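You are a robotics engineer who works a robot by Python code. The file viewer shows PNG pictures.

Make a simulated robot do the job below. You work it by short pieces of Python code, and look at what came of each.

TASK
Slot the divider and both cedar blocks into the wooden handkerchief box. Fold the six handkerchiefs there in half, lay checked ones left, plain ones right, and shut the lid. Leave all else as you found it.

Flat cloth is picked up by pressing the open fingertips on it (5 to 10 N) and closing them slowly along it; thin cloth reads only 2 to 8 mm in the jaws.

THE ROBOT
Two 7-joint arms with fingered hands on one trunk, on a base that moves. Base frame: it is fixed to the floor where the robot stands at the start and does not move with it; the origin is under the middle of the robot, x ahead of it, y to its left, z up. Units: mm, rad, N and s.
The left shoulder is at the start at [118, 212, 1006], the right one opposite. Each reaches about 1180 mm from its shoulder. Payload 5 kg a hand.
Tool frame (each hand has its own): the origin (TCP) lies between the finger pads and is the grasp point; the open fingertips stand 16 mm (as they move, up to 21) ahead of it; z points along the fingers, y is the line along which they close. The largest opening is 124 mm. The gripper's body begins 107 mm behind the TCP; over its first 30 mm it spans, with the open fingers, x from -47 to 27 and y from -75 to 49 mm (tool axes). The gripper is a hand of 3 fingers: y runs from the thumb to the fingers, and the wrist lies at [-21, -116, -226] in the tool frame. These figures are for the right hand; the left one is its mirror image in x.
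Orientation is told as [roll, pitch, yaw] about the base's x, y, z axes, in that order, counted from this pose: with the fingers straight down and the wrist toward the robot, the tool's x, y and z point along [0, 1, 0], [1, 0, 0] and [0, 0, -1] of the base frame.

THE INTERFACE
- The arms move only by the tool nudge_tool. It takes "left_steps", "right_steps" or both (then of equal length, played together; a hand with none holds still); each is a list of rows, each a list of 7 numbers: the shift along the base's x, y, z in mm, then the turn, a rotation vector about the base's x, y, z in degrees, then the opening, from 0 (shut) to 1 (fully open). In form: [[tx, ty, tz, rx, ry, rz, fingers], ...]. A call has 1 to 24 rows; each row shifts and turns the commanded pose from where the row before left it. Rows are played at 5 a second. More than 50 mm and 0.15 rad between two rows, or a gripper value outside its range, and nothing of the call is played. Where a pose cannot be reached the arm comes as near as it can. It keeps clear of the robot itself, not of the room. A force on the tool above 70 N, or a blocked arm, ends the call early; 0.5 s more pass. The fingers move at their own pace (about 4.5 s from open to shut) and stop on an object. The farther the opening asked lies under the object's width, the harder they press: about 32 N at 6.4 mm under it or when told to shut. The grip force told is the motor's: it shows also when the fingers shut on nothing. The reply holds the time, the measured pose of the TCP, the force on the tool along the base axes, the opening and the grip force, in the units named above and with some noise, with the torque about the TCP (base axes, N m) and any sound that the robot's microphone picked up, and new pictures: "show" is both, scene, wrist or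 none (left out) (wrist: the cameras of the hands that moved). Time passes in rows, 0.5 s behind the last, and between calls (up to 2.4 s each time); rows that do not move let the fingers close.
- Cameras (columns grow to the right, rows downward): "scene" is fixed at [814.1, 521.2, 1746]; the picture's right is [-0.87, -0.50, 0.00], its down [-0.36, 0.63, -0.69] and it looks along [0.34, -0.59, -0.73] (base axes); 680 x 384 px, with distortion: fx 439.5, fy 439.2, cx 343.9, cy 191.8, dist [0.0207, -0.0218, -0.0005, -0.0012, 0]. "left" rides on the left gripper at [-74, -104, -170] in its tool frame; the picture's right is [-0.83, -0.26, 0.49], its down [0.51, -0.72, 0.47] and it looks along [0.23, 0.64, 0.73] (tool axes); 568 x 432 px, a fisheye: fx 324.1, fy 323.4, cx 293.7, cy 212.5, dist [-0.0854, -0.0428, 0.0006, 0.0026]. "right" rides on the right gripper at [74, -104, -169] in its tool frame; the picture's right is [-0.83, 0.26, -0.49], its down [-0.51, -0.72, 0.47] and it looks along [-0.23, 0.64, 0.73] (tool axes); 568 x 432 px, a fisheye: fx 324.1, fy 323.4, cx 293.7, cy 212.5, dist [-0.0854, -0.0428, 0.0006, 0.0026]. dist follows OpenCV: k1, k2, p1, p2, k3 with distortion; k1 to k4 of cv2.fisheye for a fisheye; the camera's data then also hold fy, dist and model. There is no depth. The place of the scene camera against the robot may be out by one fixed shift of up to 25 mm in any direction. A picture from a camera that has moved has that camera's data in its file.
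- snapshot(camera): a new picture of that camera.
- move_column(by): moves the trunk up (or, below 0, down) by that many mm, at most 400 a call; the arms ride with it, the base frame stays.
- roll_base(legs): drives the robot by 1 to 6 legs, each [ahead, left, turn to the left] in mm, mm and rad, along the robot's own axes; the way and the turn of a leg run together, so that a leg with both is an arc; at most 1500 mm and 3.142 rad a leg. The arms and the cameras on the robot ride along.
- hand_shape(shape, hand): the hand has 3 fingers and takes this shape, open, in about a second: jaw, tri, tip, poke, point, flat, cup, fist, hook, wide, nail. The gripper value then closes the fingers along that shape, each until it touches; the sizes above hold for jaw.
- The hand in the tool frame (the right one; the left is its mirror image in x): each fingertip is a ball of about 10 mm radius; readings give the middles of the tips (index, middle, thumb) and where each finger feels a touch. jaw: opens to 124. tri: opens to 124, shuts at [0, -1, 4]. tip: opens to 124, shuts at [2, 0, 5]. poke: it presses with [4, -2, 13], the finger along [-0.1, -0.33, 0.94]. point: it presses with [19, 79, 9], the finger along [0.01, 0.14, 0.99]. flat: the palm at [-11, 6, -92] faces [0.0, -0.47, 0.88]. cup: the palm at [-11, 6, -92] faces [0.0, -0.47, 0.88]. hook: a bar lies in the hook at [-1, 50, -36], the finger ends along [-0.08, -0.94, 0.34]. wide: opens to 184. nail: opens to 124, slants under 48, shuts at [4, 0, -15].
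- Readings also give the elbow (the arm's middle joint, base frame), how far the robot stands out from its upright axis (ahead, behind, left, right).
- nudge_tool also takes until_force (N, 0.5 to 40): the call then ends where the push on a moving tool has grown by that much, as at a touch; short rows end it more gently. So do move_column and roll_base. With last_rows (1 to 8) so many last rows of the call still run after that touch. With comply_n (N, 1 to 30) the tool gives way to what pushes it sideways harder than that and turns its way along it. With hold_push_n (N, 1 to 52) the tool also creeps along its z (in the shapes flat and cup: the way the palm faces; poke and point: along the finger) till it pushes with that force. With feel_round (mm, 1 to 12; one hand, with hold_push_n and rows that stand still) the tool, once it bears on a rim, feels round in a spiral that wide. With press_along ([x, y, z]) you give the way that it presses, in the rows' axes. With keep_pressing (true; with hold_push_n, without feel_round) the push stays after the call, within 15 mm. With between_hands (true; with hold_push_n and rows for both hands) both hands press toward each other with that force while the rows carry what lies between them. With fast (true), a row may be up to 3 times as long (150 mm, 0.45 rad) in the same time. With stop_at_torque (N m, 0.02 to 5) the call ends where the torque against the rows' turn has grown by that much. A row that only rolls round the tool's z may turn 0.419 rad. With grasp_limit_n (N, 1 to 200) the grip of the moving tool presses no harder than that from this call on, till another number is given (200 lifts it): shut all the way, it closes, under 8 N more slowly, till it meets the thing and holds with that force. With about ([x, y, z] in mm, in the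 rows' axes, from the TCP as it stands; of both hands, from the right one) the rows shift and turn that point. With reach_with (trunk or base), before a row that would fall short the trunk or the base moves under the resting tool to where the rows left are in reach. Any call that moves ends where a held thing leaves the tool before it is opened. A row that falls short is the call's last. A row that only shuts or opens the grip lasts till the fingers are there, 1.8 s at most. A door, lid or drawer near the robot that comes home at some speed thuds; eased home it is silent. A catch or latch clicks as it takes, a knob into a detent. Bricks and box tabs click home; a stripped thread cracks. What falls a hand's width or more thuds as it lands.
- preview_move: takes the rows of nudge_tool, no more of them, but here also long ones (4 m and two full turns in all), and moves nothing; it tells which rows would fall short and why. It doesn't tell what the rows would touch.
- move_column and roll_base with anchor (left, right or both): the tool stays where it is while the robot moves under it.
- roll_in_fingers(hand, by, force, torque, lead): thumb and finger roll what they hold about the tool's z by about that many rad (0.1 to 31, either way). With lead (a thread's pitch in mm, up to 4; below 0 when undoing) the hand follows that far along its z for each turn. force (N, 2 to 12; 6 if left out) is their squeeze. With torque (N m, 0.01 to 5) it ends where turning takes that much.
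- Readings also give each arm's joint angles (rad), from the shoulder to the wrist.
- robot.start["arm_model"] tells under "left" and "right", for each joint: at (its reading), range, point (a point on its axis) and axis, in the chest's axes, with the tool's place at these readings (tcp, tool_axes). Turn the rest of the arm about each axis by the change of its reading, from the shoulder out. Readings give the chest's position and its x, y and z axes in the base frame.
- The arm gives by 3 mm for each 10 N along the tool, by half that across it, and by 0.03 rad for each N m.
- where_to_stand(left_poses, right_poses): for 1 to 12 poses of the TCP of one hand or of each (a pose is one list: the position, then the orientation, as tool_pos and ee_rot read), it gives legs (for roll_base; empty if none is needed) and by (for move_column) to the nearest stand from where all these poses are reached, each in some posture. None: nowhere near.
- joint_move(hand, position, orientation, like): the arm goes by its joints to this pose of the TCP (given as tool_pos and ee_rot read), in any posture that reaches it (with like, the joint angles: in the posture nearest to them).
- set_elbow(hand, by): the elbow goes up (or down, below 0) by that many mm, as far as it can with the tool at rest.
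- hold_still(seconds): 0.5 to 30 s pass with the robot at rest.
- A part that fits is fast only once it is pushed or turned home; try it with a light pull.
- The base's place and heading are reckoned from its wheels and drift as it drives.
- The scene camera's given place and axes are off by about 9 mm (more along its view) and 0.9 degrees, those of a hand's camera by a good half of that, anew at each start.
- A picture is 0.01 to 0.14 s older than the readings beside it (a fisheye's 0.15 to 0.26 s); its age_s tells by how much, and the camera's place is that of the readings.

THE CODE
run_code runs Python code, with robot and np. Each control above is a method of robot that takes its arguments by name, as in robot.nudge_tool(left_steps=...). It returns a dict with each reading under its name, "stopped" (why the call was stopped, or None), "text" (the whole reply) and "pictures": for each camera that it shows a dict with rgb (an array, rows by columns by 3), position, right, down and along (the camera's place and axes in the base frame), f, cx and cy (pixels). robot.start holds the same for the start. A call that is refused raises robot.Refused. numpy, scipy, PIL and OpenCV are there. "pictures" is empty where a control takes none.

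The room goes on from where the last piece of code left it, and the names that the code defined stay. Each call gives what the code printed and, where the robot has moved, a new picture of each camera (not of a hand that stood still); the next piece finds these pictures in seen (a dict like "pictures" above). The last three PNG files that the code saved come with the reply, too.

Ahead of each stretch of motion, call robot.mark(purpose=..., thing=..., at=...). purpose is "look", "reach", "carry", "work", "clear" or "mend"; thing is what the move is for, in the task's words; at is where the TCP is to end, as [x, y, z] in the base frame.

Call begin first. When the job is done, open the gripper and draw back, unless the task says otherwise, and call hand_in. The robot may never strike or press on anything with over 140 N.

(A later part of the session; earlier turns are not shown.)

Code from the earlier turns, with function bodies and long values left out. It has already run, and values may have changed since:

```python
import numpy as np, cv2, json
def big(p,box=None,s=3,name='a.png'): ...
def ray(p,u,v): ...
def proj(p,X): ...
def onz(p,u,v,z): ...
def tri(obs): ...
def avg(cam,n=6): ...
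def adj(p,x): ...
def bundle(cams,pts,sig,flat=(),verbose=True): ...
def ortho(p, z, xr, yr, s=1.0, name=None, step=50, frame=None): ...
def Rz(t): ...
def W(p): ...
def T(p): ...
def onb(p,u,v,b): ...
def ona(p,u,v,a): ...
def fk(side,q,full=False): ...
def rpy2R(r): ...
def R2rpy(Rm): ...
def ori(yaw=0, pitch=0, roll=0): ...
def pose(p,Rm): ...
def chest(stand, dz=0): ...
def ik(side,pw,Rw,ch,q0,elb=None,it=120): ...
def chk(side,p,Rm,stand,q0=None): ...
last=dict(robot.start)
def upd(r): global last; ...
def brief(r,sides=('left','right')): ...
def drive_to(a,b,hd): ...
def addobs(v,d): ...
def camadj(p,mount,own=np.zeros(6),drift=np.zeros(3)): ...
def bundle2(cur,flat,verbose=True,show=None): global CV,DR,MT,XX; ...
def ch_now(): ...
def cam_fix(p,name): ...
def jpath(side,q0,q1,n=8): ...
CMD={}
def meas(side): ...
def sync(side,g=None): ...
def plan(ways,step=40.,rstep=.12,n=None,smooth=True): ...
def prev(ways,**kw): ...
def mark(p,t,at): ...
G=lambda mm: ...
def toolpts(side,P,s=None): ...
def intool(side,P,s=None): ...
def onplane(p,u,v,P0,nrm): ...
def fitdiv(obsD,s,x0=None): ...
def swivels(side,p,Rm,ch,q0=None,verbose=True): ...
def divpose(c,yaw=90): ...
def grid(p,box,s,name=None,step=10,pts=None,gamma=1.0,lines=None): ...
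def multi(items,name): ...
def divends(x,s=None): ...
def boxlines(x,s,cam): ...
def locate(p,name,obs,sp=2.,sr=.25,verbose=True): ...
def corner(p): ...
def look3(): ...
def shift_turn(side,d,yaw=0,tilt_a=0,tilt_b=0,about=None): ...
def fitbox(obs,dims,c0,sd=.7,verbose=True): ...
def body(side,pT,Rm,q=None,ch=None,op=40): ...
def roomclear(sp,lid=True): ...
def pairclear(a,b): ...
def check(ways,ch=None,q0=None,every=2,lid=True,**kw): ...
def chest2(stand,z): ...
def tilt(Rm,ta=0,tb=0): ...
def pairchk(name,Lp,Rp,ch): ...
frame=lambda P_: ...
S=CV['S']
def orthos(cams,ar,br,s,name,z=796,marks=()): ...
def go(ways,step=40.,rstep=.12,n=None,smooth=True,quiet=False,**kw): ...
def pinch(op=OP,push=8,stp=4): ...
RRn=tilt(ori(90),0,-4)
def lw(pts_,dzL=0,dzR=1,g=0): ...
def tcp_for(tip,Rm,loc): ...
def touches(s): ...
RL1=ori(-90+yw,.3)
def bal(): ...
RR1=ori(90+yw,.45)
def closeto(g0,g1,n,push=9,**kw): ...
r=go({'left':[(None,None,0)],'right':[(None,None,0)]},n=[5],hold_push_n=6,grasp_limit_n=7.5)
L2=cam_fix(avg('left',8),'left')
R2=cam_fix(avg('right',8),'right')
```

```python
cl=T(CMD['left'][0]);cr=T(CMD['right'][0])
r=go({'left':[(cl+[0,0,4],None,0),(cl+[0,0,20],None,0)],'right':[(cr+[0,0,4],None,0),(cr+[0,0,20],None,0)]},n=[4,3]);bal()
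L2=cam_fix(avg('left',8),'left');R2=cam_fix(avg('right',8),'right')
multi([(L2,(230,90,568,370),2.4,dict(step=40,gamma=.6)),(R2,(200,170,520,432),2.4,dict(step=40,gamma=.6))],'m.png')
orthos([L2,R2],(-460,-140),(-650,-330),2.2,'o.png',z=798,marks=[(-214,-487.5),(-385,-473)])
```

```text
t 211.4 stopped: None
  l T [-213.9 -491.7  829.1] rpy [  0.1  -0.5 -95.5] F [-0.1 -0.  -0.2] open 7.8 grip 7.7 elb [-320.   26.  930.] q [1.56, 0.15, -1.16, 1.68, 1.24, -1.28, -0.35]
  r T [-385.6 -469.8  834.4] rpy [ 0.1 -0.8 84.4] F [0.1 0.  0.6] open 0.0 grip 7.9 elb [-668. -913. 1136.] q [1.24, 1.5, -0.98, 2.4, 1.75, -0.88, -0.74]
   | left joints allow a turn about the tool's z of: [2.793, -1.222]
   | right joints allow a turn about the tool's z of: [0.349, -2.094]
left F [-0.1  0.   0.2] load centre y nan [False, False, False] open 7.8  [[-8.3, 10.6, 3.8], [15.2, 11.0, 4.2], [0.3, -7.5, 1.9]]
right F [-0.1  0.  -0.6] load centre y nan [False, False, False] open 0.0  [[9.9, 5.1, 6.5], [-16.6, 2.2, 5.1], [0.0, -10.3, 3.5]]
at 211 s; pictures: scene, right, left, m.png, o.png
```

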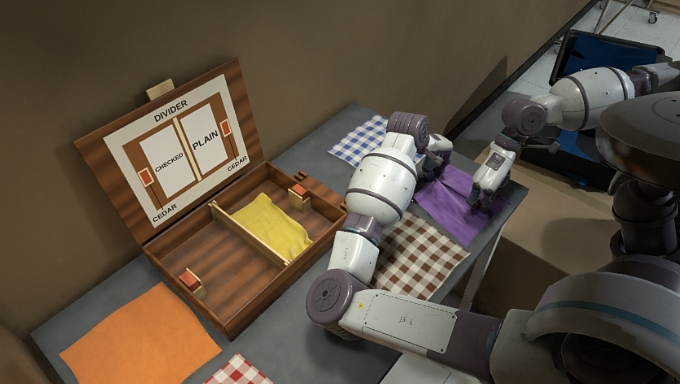

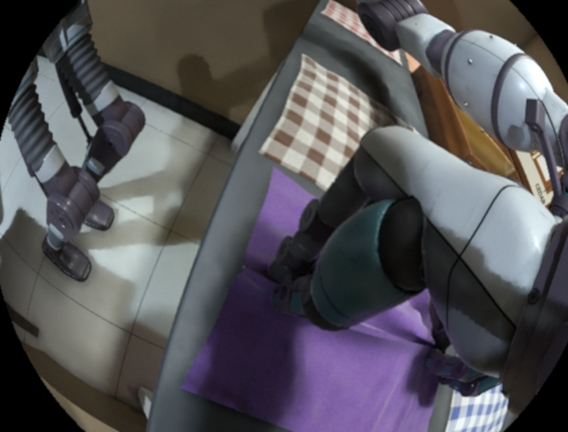

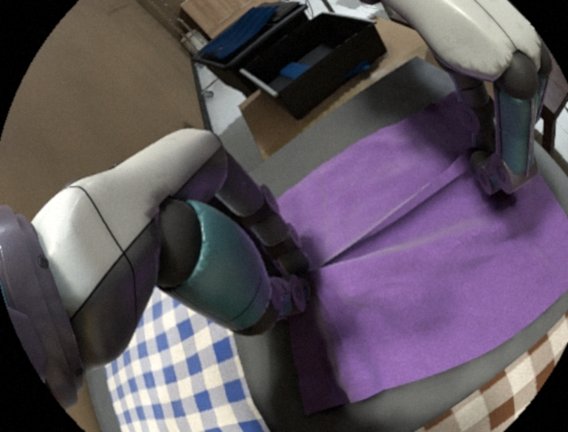

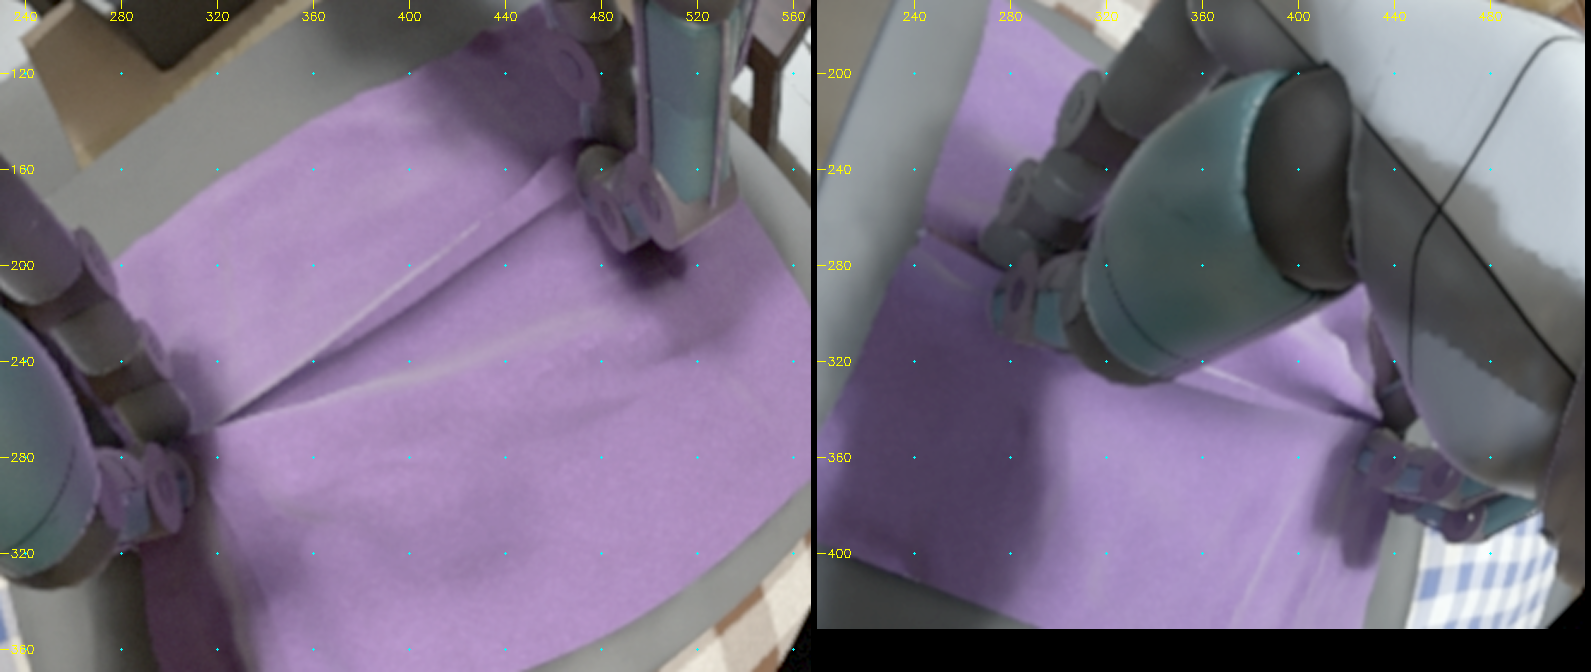

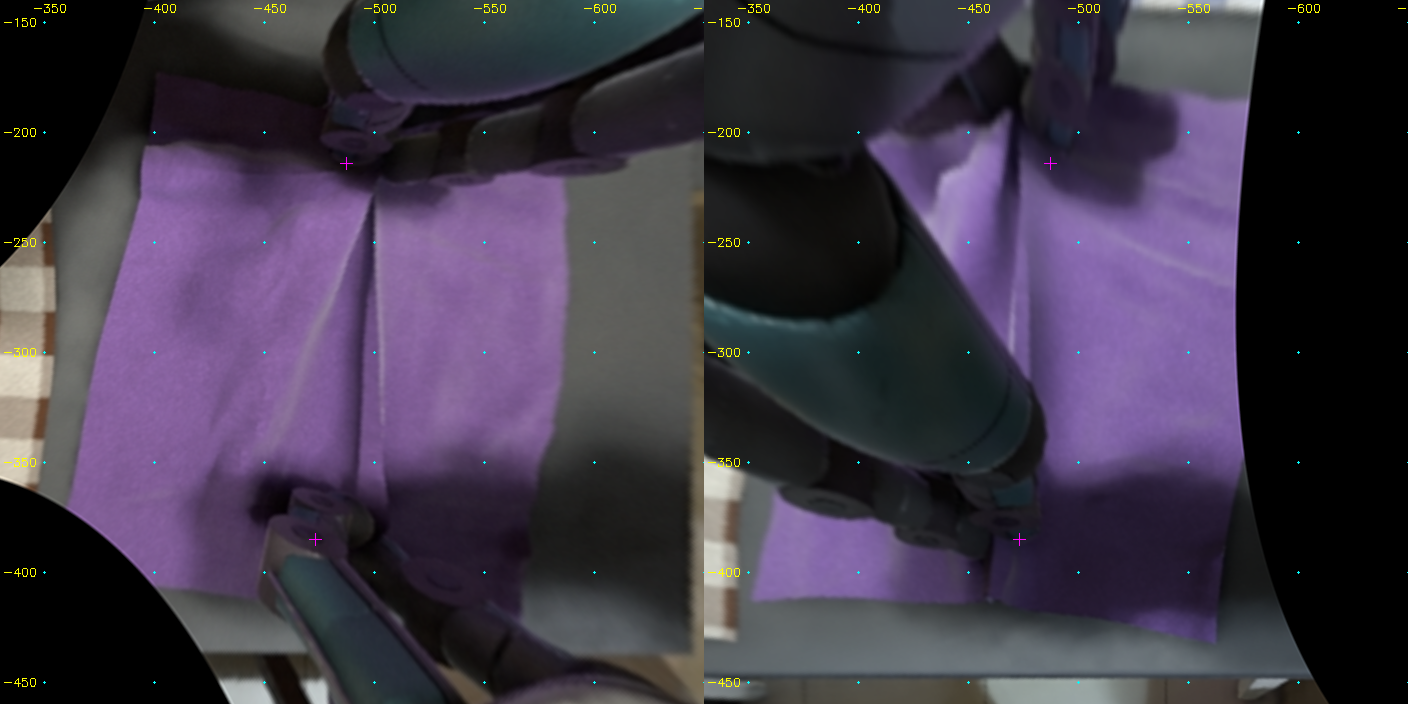

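```python
mark('carry','purple plain handkerchief',[-83,-120,830])
cl=T(CMD['left'][0]);cr=T(CMD['right'][0])
r=go({'left':[([cl[0],cl[1],868],None,0),([cl[0],cl[1]+2,960],None,0)],'right':[([cr[0],cr[1],872],None,0),([cr[0]+1,cr[1]-2,964],None,0)]},n=[4,5]);bal()
L2=cam_fix(avg('left',8),'left');R2=cam_fix(avg('right',8),'right');sc=dict(S,rgb=avg('scene')['rgb'])
grid(sc,(380,100,560,260),6,'s.png',step=20,gamma=.7)
```

```text
t 213.7 stopped: None
  l T [-214.7 -489.2  958.8] rpy [  0.1  -0.6 -95.4] F [ 0.6  0.2 -0.3] open 7.8 grip 7.6 elb [-287.   14.  996.] q [1.71, 0.12, -1.07, 1.72, 1.35, -1.4, -0.25]
  r T [-384.8 -471.6  963.3] rpy [ 0.  -0.7 84.5] F [ 0.2 -0.2  0.6] open 0.0 grip 7.2 elb [-676. -915. 1163.] q [1.39, 1.53, -0.79, 2.44, 1.98, -1.08, -0.66]
   | left joints allow a turn about the tool's z of: [2.793, -1.396]
   | right joints allow a turn about the tool's z of: [0.175, -2.967]
left F [ 0.5 -0.3  0.3] load centre y nan [False, False, False] open 7.8  [[-8.3, 10.6, 3.8], [15.2, 11.0, 4.2], [0.3, -7.5, 1.9]]
right F [-0.2 -0.1 -0.6] load centre y nan [False, False, False] open 0.0  [[9.9, 5.1, 6.5], [-16.6, 2.2, 5.1], [0.0, -10.3, 3.5]]
at 215 s; pictures: scene, right, left, s.png
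```

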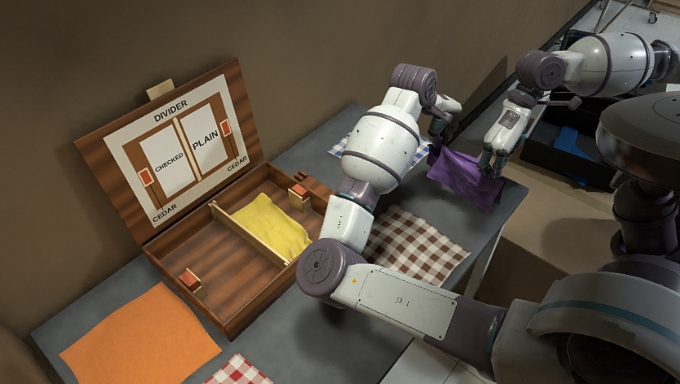

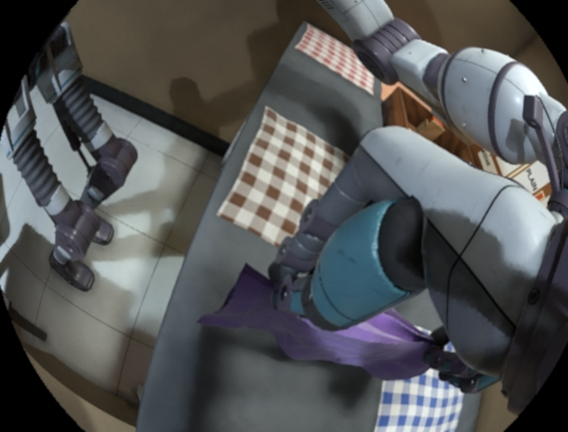

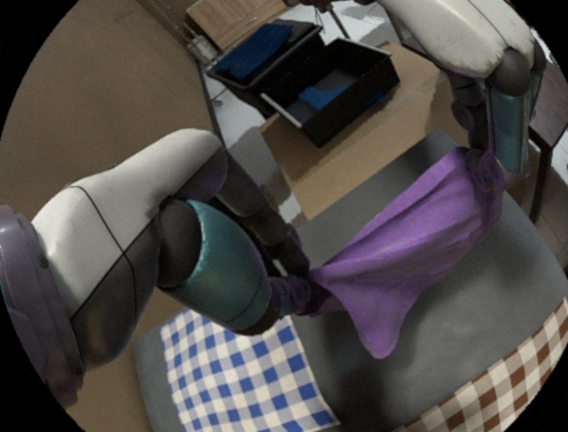

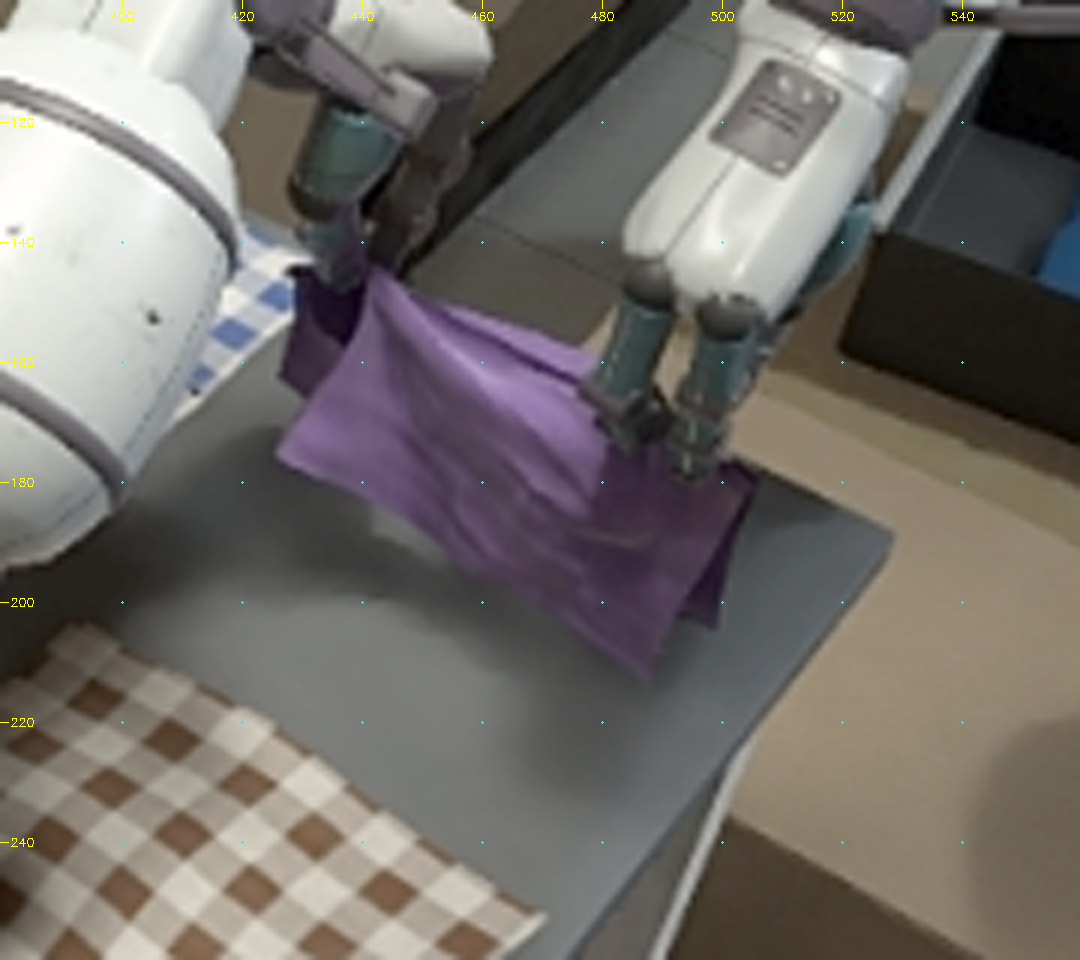

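```python
multi([(L2,(270,130,530,380),3,dict(step=20,gamma=.6)),(R2,(180,240,480,400),3,dict(step=20,gamma=.6))],'m.png')
for nm,obs in [('near+b',[(R2,245,264),(sc,487.8,213)]),('near-b',[(R2,197,321),(sc,499.3,204.3)]),('flute',[(L2,383,357),(sc,425.8,176)])]:
    X,e=tri(obs);print(nm,T(X).round(),e)
```

```text
near+b [-405. -427.  864.] [10.5, 10.5]
near-b [-419. -492.  841.] [0.6, 0.6]
flute [-229. -422.  878.] [0.8, 0.8]
at 215 s; pictures: m.png
```

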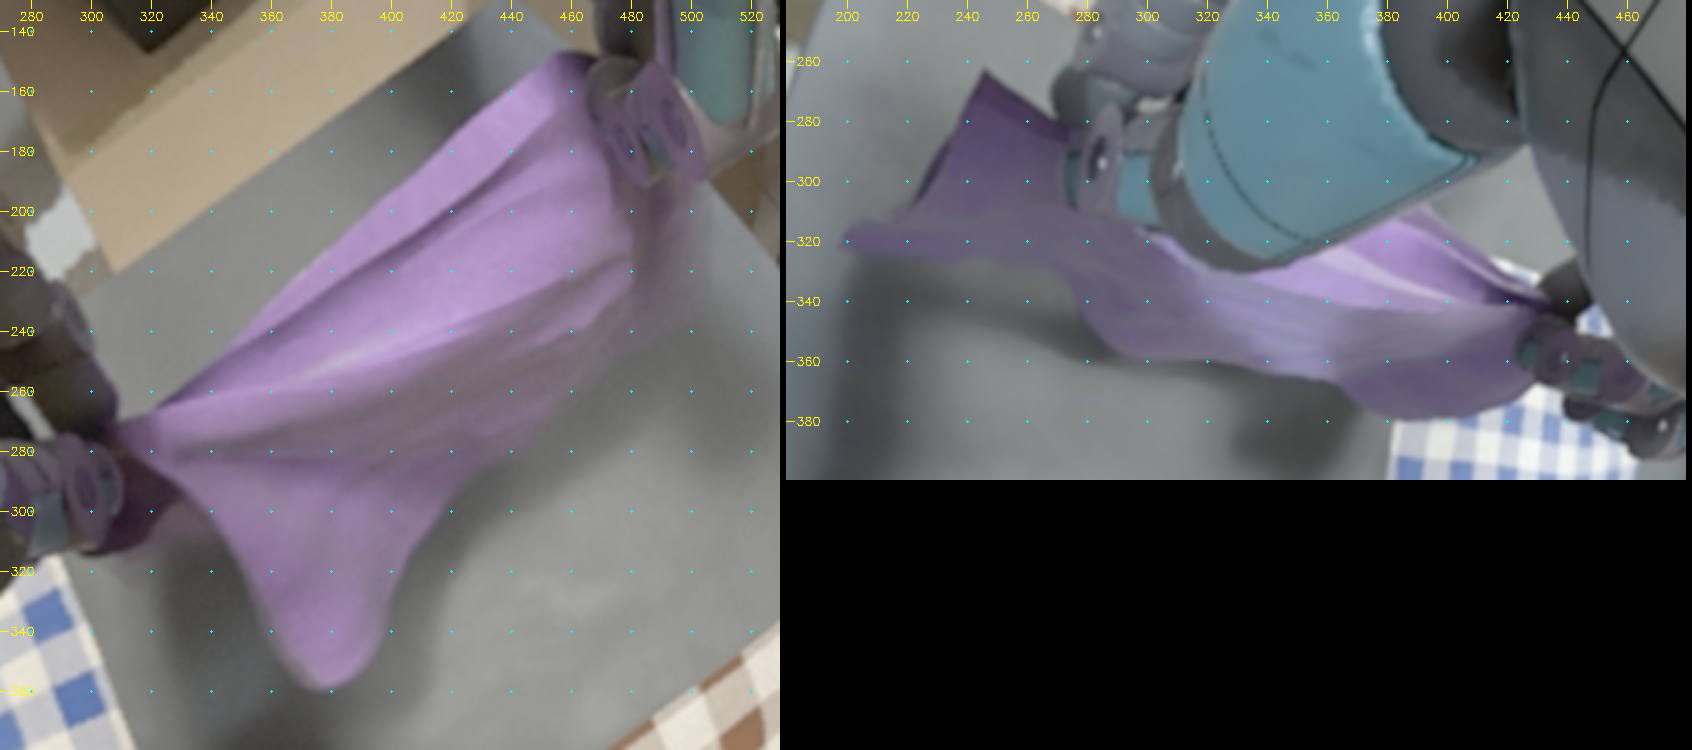

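```python
multi([(L2,(270,250,400,370),6,dict(step=20,gamma=.5)),(sc,(410,125,470,190),11,dict(step=10,gamma=.6))],'m.png')
print(T(ona(sc,487.8,213,-419)) if 'ona' in globals() else '')
```

```text
[-1627.6  -797.3   878.4]
at 215 s; pictures: m.png
```

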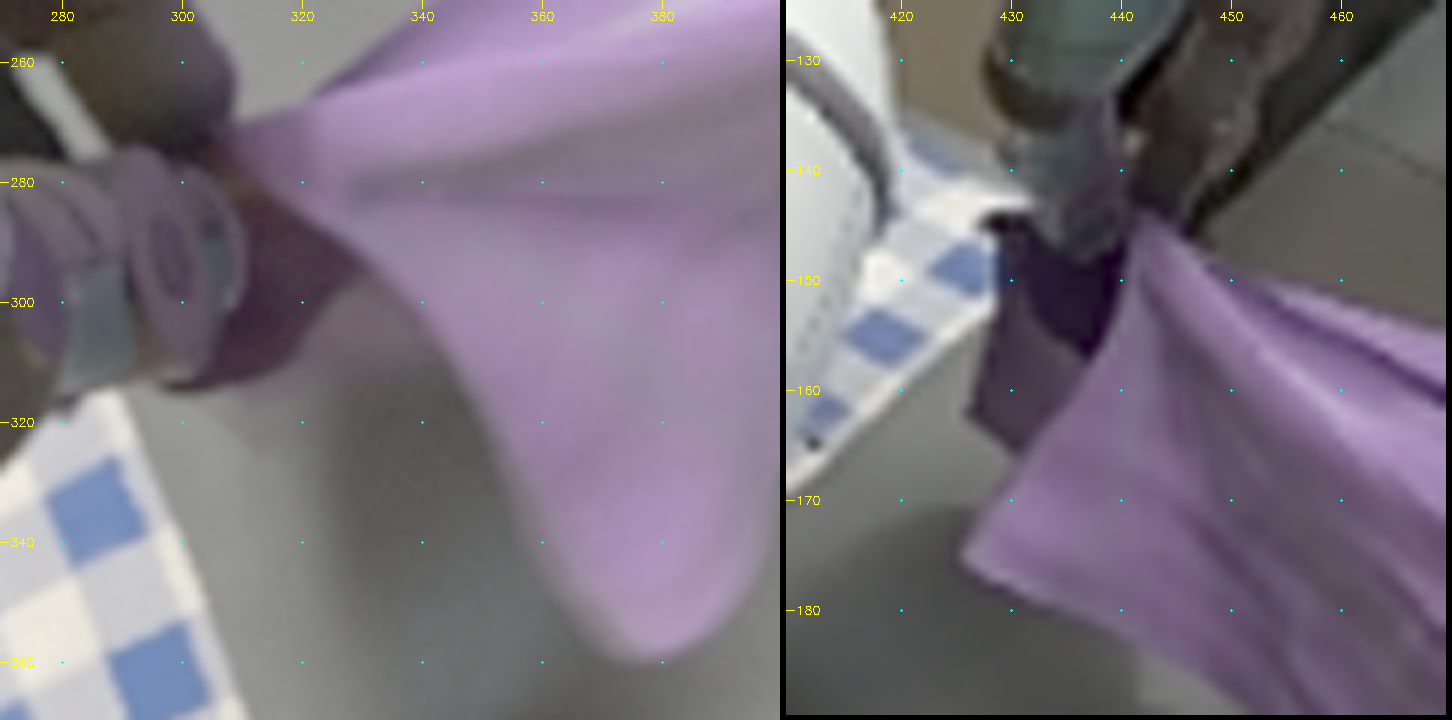

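```python
for nm,obs in [('top far',[(L2,296,314),(sc,427.5,145)]),('edge mid',[(L2,320,307),(sc,433,154)]),('edge low',[(L2,334,294),(sc,437,157)]),('far-b corner',[(L2,316,325),(sc,426,162)]),('near top',[(R2,245,264),(sc,505,180)])]:
    X,e=tri(obs);print(nm,T(X).round(),e)
print(ona(sc,487.8,213,-419).round(), ona(sc,426,162,-180).round())
print(T(toolpts('left',[[-8.3,10.6,3.8],[15.2,11,4.2],[.3,-7.5,1.9]])).round())
```

```text
top far [-198. -469.  938.] [3.7, 3.7]
edge mid [-210. -478.  908.] [0.2, 0.2]
edge low [-221. -486.  897.] [1.4, 1.4]
far-b corner [-185. -489.  855.] [2.2, 2.2]
near top [-416. -471.  949.] [0.2, 0.2]
[-419. -412.  878.] [-180. -505.  839.]
[[-224. -499.  955.]
 [-201. -502.  955.]
 [-214. -482.  957.]]
at 215 s; pictures: none, as the robot has not moved
```

```python
cl=T(CMD['left'][0]);cr=T(CMD['right'][0])
RLx=tilt(ori(-125),0,-14)
wy={'left':[(cl+[-4,2,25],RLx,0)],'right':[(cr+[0,0,25],None,0)]}
check(wy,step=10,rstep=.08,every=3)
r=go(wy,step=10,rstep=.08);bal()
L2=cam_fix(avg('left',8),'left');R2=cam_fix(avg('right',8),'right');sc=dict(S,rgb=avg('scene')['rgb'])
grid(sc,(380,100,560,240),6,'s.png',step=20,gamma=.7)
```

```text
0 (91, 11, 7) l e0 elb[-284, 9, 1003] {} | r e0 elb[-674, -916, 1163] {}
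3 (79, 7, 8) l e0 elb[-278, 0, 1019] {} | r e0 elb[-673, -915, 1164] {}
6 (65, 7, 8) l e0 elb[-272, -8, 1035] {} | r e0 elb[-672, -915, 1164] {}
7 (61, 7, 8) l e0 elb[-271, -10, 1040] {} | r e0 elb[-672, -915, 1164] {}
t 217.6 stopped: None
  l T [-217.3 -487.6  983.8] rpy [  11.6    7.9 -124.3] F [-0.4 -0.3  0.1] open 7.8 grip 7.8 elb [-271.  -11. 1037.] q [1.8, 0.07, -1.1, 1.68, 1.47, -1.52, -0.75]
  r T [-384.4 -471.8  988.2] rpy [ 0.1 -0.7 84.5] F [ 0.5 -0.   0.5] open 0.0 grip 7.4 elb [-672. -916. 1164.] q [1.43, 1.52, -0.75, 2.44, 2.02, -1.13, -0.63]
   | left joints allow a turn about the tool's z of: [2.443, -1.92]
   | right joints allow a turn about the tool's z of: [0.175, -1.571]
left F [-0.1  0.4 -0.2] load centre y nan [False, False, False] open 7.8  [[-8.3, 10.6, 3.8], [15.2, 11.0, 4.2], [0.3, -7.5, 1.9]]
right F [-0.5  0.  -0.5] load centre y nan [False, False, False] open 0.0  [[9.9, 5.1, 6.5], [-16.6, 2.2, 5.1], [0.0, -10.3, 3.5]]
at 218 s; pictures: scene, right, left, s.png
```

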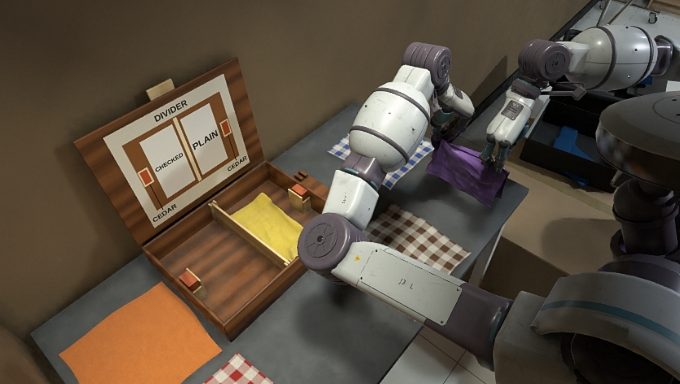

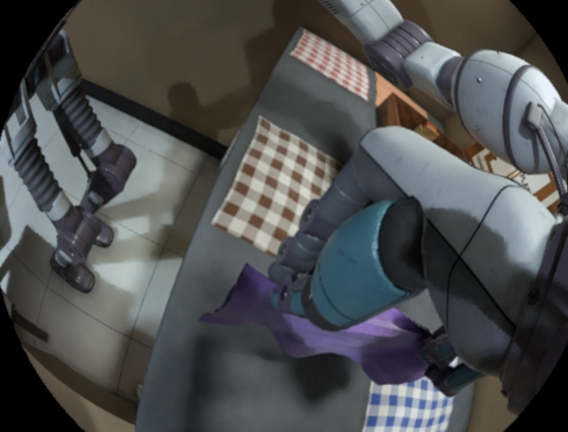

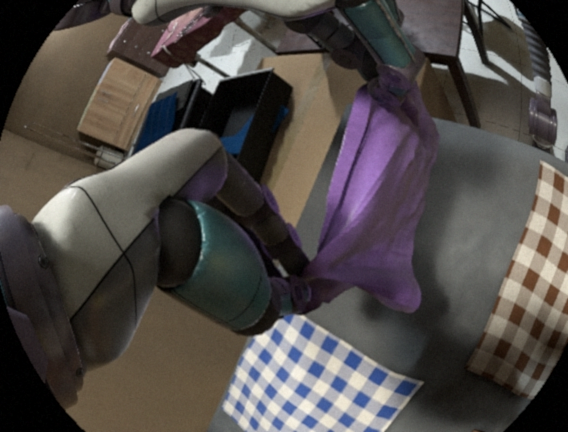

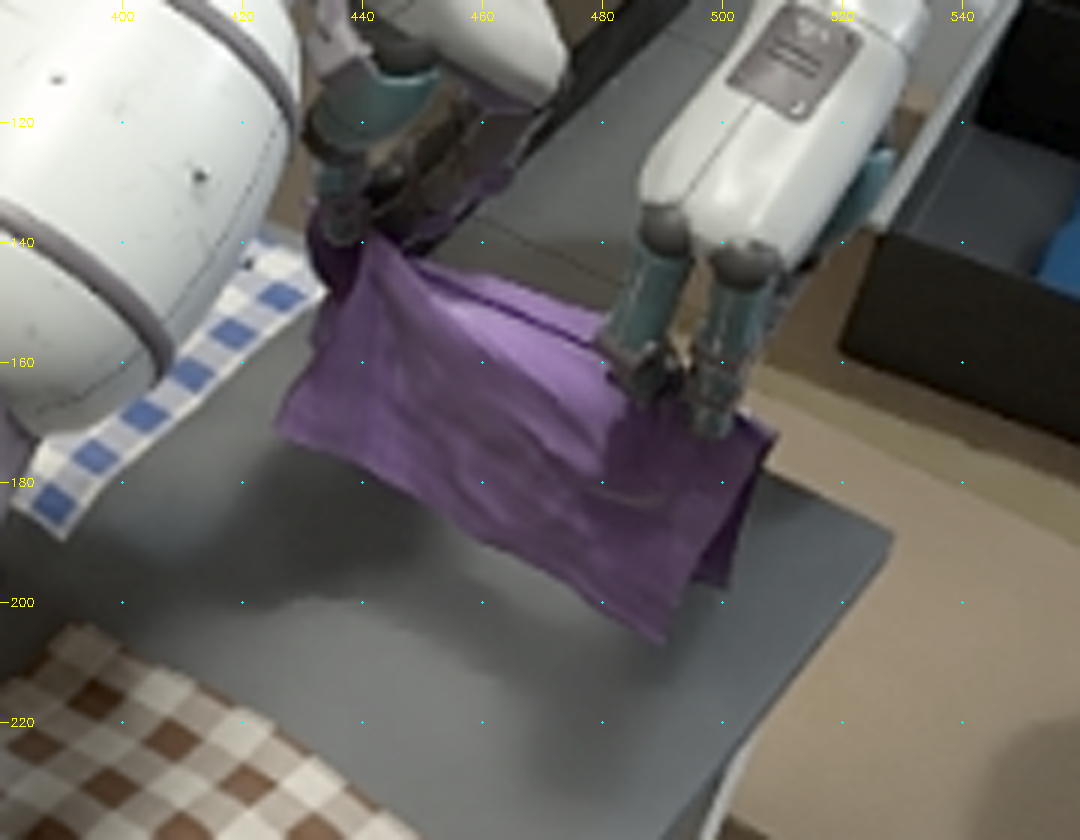

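```python
multi([(L2,(280,200,450,340),5,dict(step=20,gamma=.5)),(sc,(410,125,470,190),11,dict(step=10,gamma=.6))],'m.png')
for nm,obs in [('tip',[(L2,415,310),(sc,425.5,171.5)])]:
    X,e=tri(obs);print(nm,T(X).round(),e)
grid(R2,(180,240,480,410),4,'r.png',step=20,gamma=.6)
```

```text
tip [-223. -422.  892.] [1.7, 1.7]
at 218 s; pictures: m.png, r.png
```

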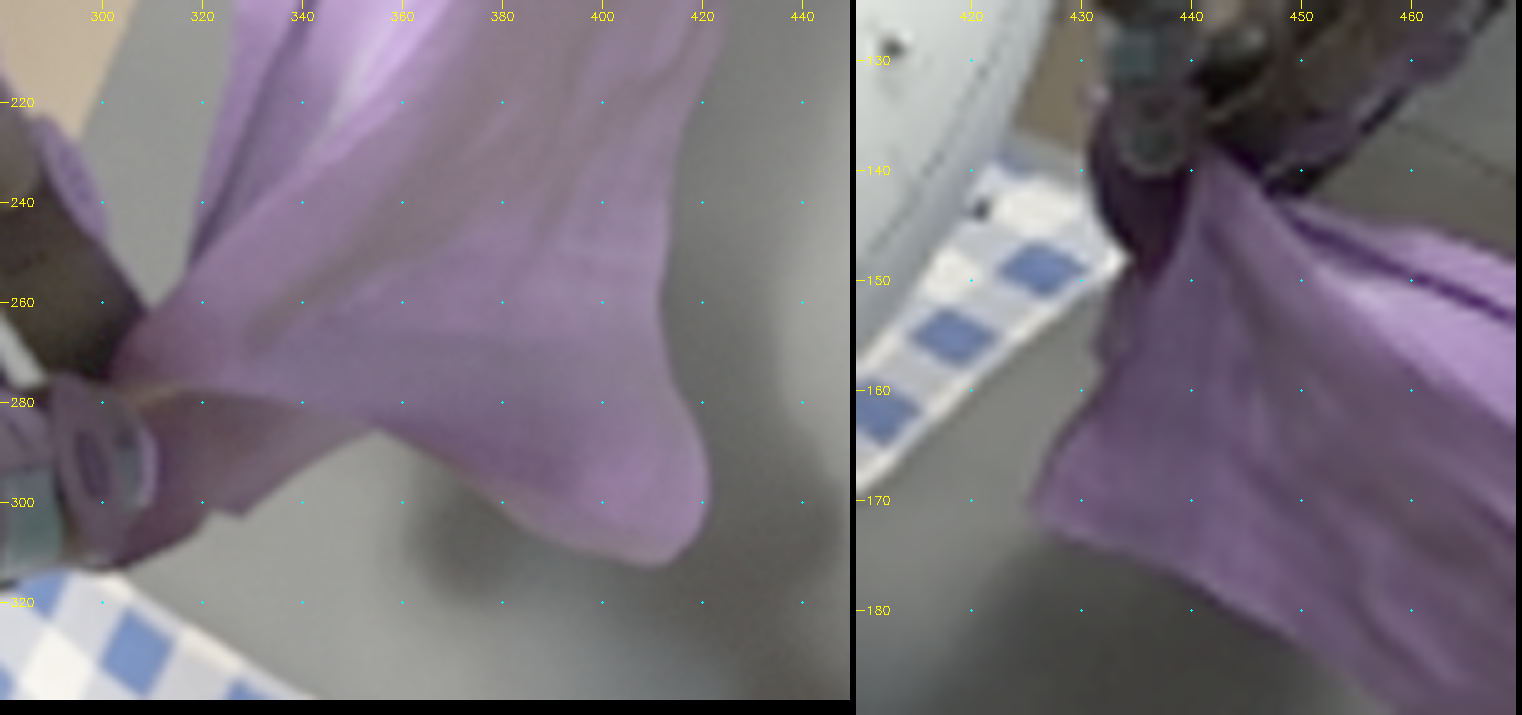

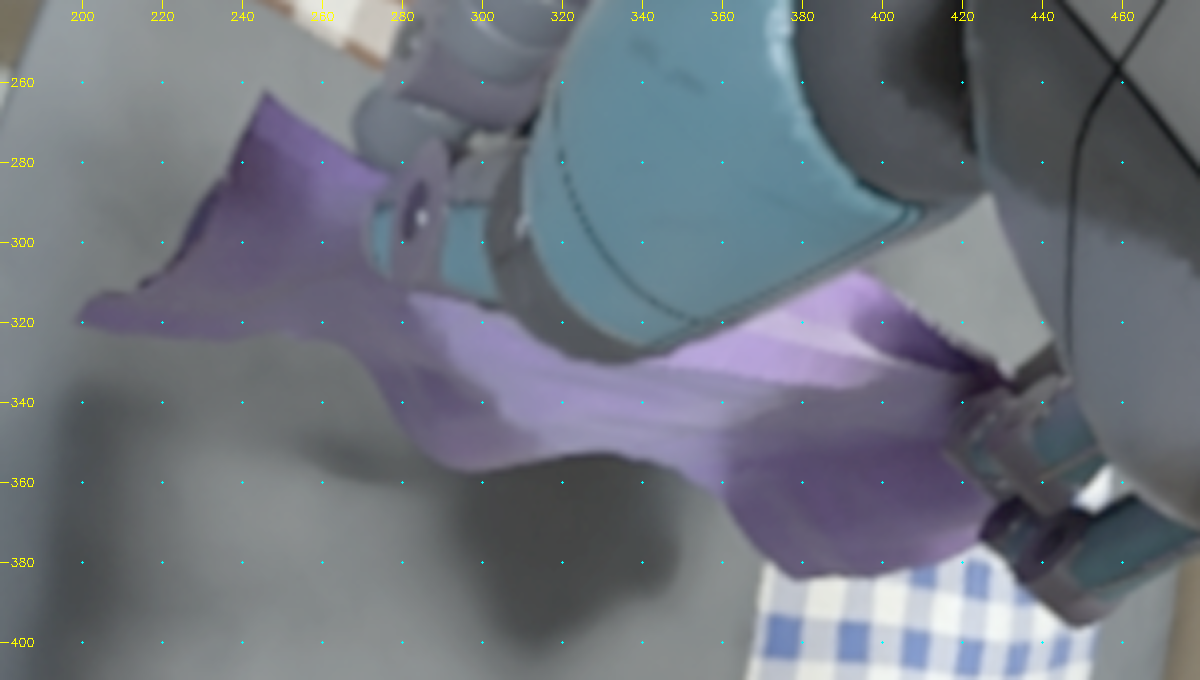

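```python
ch=ch_now()
for yaw,tb in[(-90,-9),(-110,-20),(-110,-28),(-125,-28),(-100,-28),(-115,-34)]:
    Rl=tilt(ori(yaw),0,tb)
    for b,z,ta in[(0,935,0),(-105,835,9)]:
        pairchk('%d %d b%d'%(yaw,tb,b),(np.array([86,b,z]),tilt(Rl,ta)),(np.array([-81,b,z]),tilt(RRn,ta)),ch)
```

```text
-90 -9 b0 | gap | 72 | l q[1.9, 0.6, -1.1, 1.1, 1.8, -1.4, -1.2] elb[-343, 252, 1085] n18 {} | r q[1.9, 0.2, -1.2, 1.5, 1.5, -1.2, -0.4] elb[-265, -505, 1067] n21 {}
-90 -9 b-105 | gap | 72 | l q[1.8, 0.5, -1.2, 1.2, 1.6, -1.3, -1.1] elb[-314, 190, 1055] n26 {} | r q[1.7, 0.5, -1.2, 1.6, 1.6, -1.0, -0.6] elb[-321, -621, 996] n22 {}
-110 -20 b0 | gap | 62 | l q[1.9, 0.7, -1.1, 1.2, 1.8, -1.4, -1.6] elb[-344, 254, 1090] n17 {} | r q[1.9, 0.2, -1.2, 1.5, 1.5, -1.2, -0.4] elb[-265, -505, 1067] n21 {}
-110 -20 b-105 | gap | 62 | l q[1.8, 0.5, -1.3, 1.2, 1.6, -1.3, -1.4] elb[-313, 190, 1062] n22 {} | r q[1.7, 0.5, -1.2, 1.6, 1.6, -1.0, -0.6] elb[-321, -621, 996] n22 {}
-110 -28 b0 | gap | 48 | l q[1.8, 0.7, -1.1, 1.3, 1.7, -1.3, -1.6] elb[-365, 281, 1085] n20 {} | r q[1.9, 0.2, -1.2, 1.5, 1.5, -1.2, -0.4] elb[-265, -505, 1067] n21 {}
-110 -28 b-105 | gap | 48 | l q[1.8, 0.6, -1.3, 1.3, 1.5, -1.2, -1.4] elb[-328, 217, 1060] n25 {} | r q[1.7, 0.5, -1.2, 1.6, 1.6, -1.0, -0.6] elb[-321, -621, 996] n22 {}
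-125 -28 b0 | gap | 47 | l q[1.9, 0.7, -1.1, 1.2, 1.7, -1.5, -1.8] elb[-345, 258, 1096] n18 {} | r q[1.9, 0.2, -1.2, 1.5, 1.5, -1.2, -0.4] elb[-265, -505, 1067] n21 {}
-125 -28 b-105 | gap | 47 | l q[1.9, 0.5, -1.3, 1.2, 1.5, -1.3, -1.7] elb[-311, 190, 1069] n20 {} | r q[1.7, 0.5, -1.2, 1.6, 1.6, -1.0, -0.6] elb[-321, -621, 996] n22 {}
-100 -28 b0 | gap | 44 | l q[1.8, 0.8, -1.1, 1.4, 1.7, -1.2, -1.4] elb[-379, 296, 1079] n21 {} | r q[1.9, 0.2, -1.2, 1.5, 1.5, -1.2, -0.4] elb[-265, -505, 1067] n21 {}
-100 -28 b-105 | gap | 44 | l q[1.8, 0.6, -1.3, 1.4, 1.5, -1.1, -1.3] elb[-339, 234, 1055] n25 {} | r q[1.7, 0.5, -1.2, 1.6, 1.6, -1.0, -0.6] elb[-321, -621, 996] n22 {}
-115 -34 b0 | gap | 35 | l q[1.8, 0.8, -1.1, 1.4, 1.7, -1.2, -1.7] elb[-374, 292, 1086] n20 {} | r q[1.9, 0.2, -1.2, 1.5, 1.5, -1.2, -0.4] elb[-265, -505, 1067] n21 {}
-115 -34 b-105 | gap | 35 | l q[1.8, 0.6, -1.3, 1.4, 1.5, -1.1, -1.5] elb[-333, 227, 1063] n25 {} | r q[1.7, 0.5, -1.2, 1.6, 1.6, -1.0, -0.6] elb[-321, -621, 996] n22 {}
at 218 s; pictures: none, as the robot has not moved
```

```python
RLx=tilt(ori(-110),0,-28);RRx=tilt(ori(90),0,-3)
wy={'left':[([-130,-360,1020],tilt(ori(-120),0,-20),0),([94,-70,1016],RLx,0)],'right':[([-296,-349,1024],ori(86),0),([-72,-70,1019],RRx,0)]}
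check(wy,step=35,every=3)
r=go(wy,step=35);bal()
L2=cam_fix(avg('left',8),'left');R2=cam_fix(avg('right',8),'right');sc=dict(S,rgb=avg('scene')['rgb'])
multi([(L2,(260,40,520,380),2.6,dict(step=40,gamma=.6)),(R2,(170,230,490,420),2.6,dict(step=40,gamma=.6))],'m.png')
```

```text
0 (59, 7, 8) l e0 elb[-271, 11, 1042] {} | r e0 elb[-626, -906, 1131] {}
3 (53, 7, 8) l e0 elb[-276, 74, 1053] {} | r e0 elb[-499, -849, 1074] {}
6 (50, 7, 8) l e0 elb[-291, 131, 1052] {} | r e0 elb[-410, -778, 1055] {}
9 (49, 7, 8) l e0 elb[-308, 175, 1054] {} | r e0 elb[-347, -703, 1052] {}
12 (48, 7, 8) l e0 elb[-320, 203, 1059] {} | r e0 elb[-301, -624, 1059] {}
15 (44, 8, 7) l e0 elb[-324, 215, 1070] {} | r e0 elb[-269, -538, 1074] {}
t 222.5 stopped: None
  l T [  95.6  -68.8 1013.7] rpy [  26.6    9.  -107.9] F [-0.6 -0.5  0.5] open 7.9 grip 7.5 elb [-324.  215. 1069.] q [1.82, 0.55, -0.86, 1.29, 1.53, -1.49, -1.46]
  r T [ -71.9  -70.1 1018. ] rpy [-3.  -0.4 89.9] F [0.6 0.1 0.6] open 0.0 grip 7.6 elb [-269. -543. 1078.] q [1.88, 0.29, -1.07, 1.52, 1.53, -1.36, -0.44]
   | left joints allow a turn about the tool's z of: [1.745, -1.396]
   | right joints allow a turn about the tool's z of: [1.92, -1.396]
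left F [-0.1  0.6 -0.7] load centre y nan [False, False, False] open 7.9  [[-8.5, 9.8, 3.7], [15.2, 11.0, 4.2], [0.3, -7.5, 1.9]]
right F [-0.6  0.1 -0.6] load centre y nan [False, False, False] open 0.0  [[9.9, 5.1, 6.5], [-16.6, 2.2, 5.1], [0.0, -10.3, 3.5]]
at 224 s; pictures: scene, right, left, m.png
```

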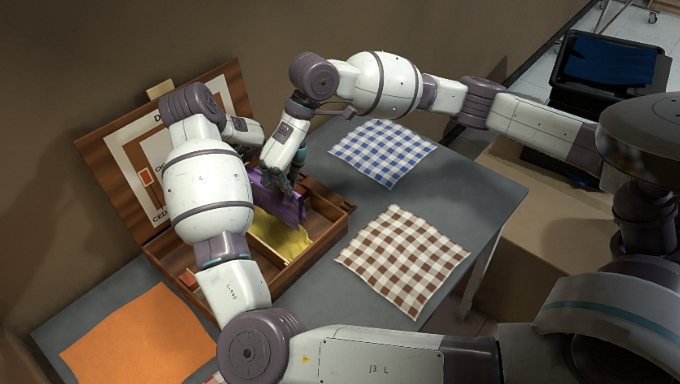

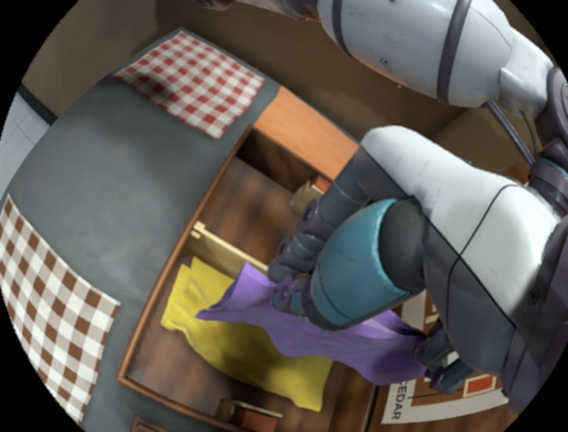

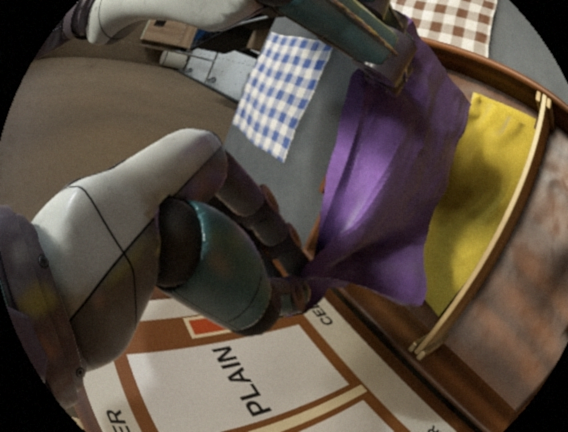

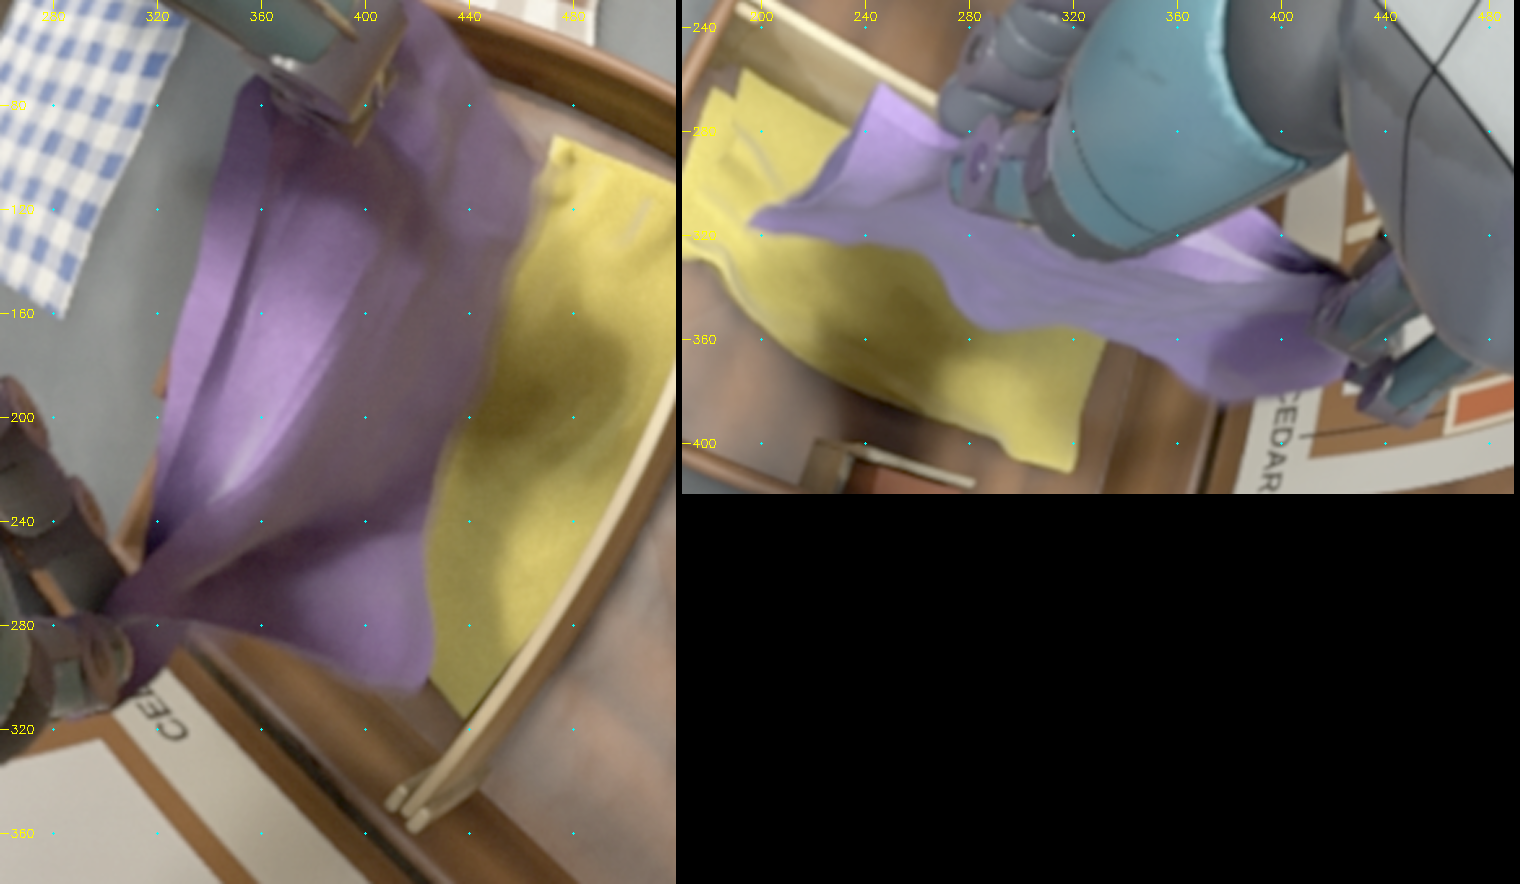

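```python
def onsph(p,u,v,c,rad):
    o,d=ray(p,u,v);d=d/np.linalg.norm(d);oc=o-W(c);b=oc@d;D=b*b-(oc@oc-rad*rad)
    return T(o+d*(-b+np.sqrt(max(D,0)))).round()
pl=T(toolpts('left',[[0,2,4]]))[0];pr=T(toolpts('right',[[0,-2,5]]))[0];print(pl,pr)
for rad in(100,110,120): print(rad,'tip',onsph(L2,420,306,pl,rad),'-b flute',onsph(R2,380,384,pl,rad),'near -b corner',onsph(R2,195,317,pr,rad+10))
grid(L2,(280,220,450,340),6,'l.png',step=20,gamma=.5)
grid(sc,(220,150,330,260),8,'s.png',step=10,gamma=.6)
```

```text
[  96.9  -70.7 1009.9] [ -71.7  -72.  1013. ]
100 tip [ 84.  -3. 937.] -b flute [126. -90. 916.] near -b corner [-102.  -96.  910.]
110 tip [ 93.  -9. 919.] -b flute [134. -87. 908.] near -b corner [-100.  -92.  898.]
120 tip [ 99. -13. 905.] -b flute [142. -85. 900.] near -b corner [-98. -89. 887.]
at 224 s; pictures: l.png, s.png
```

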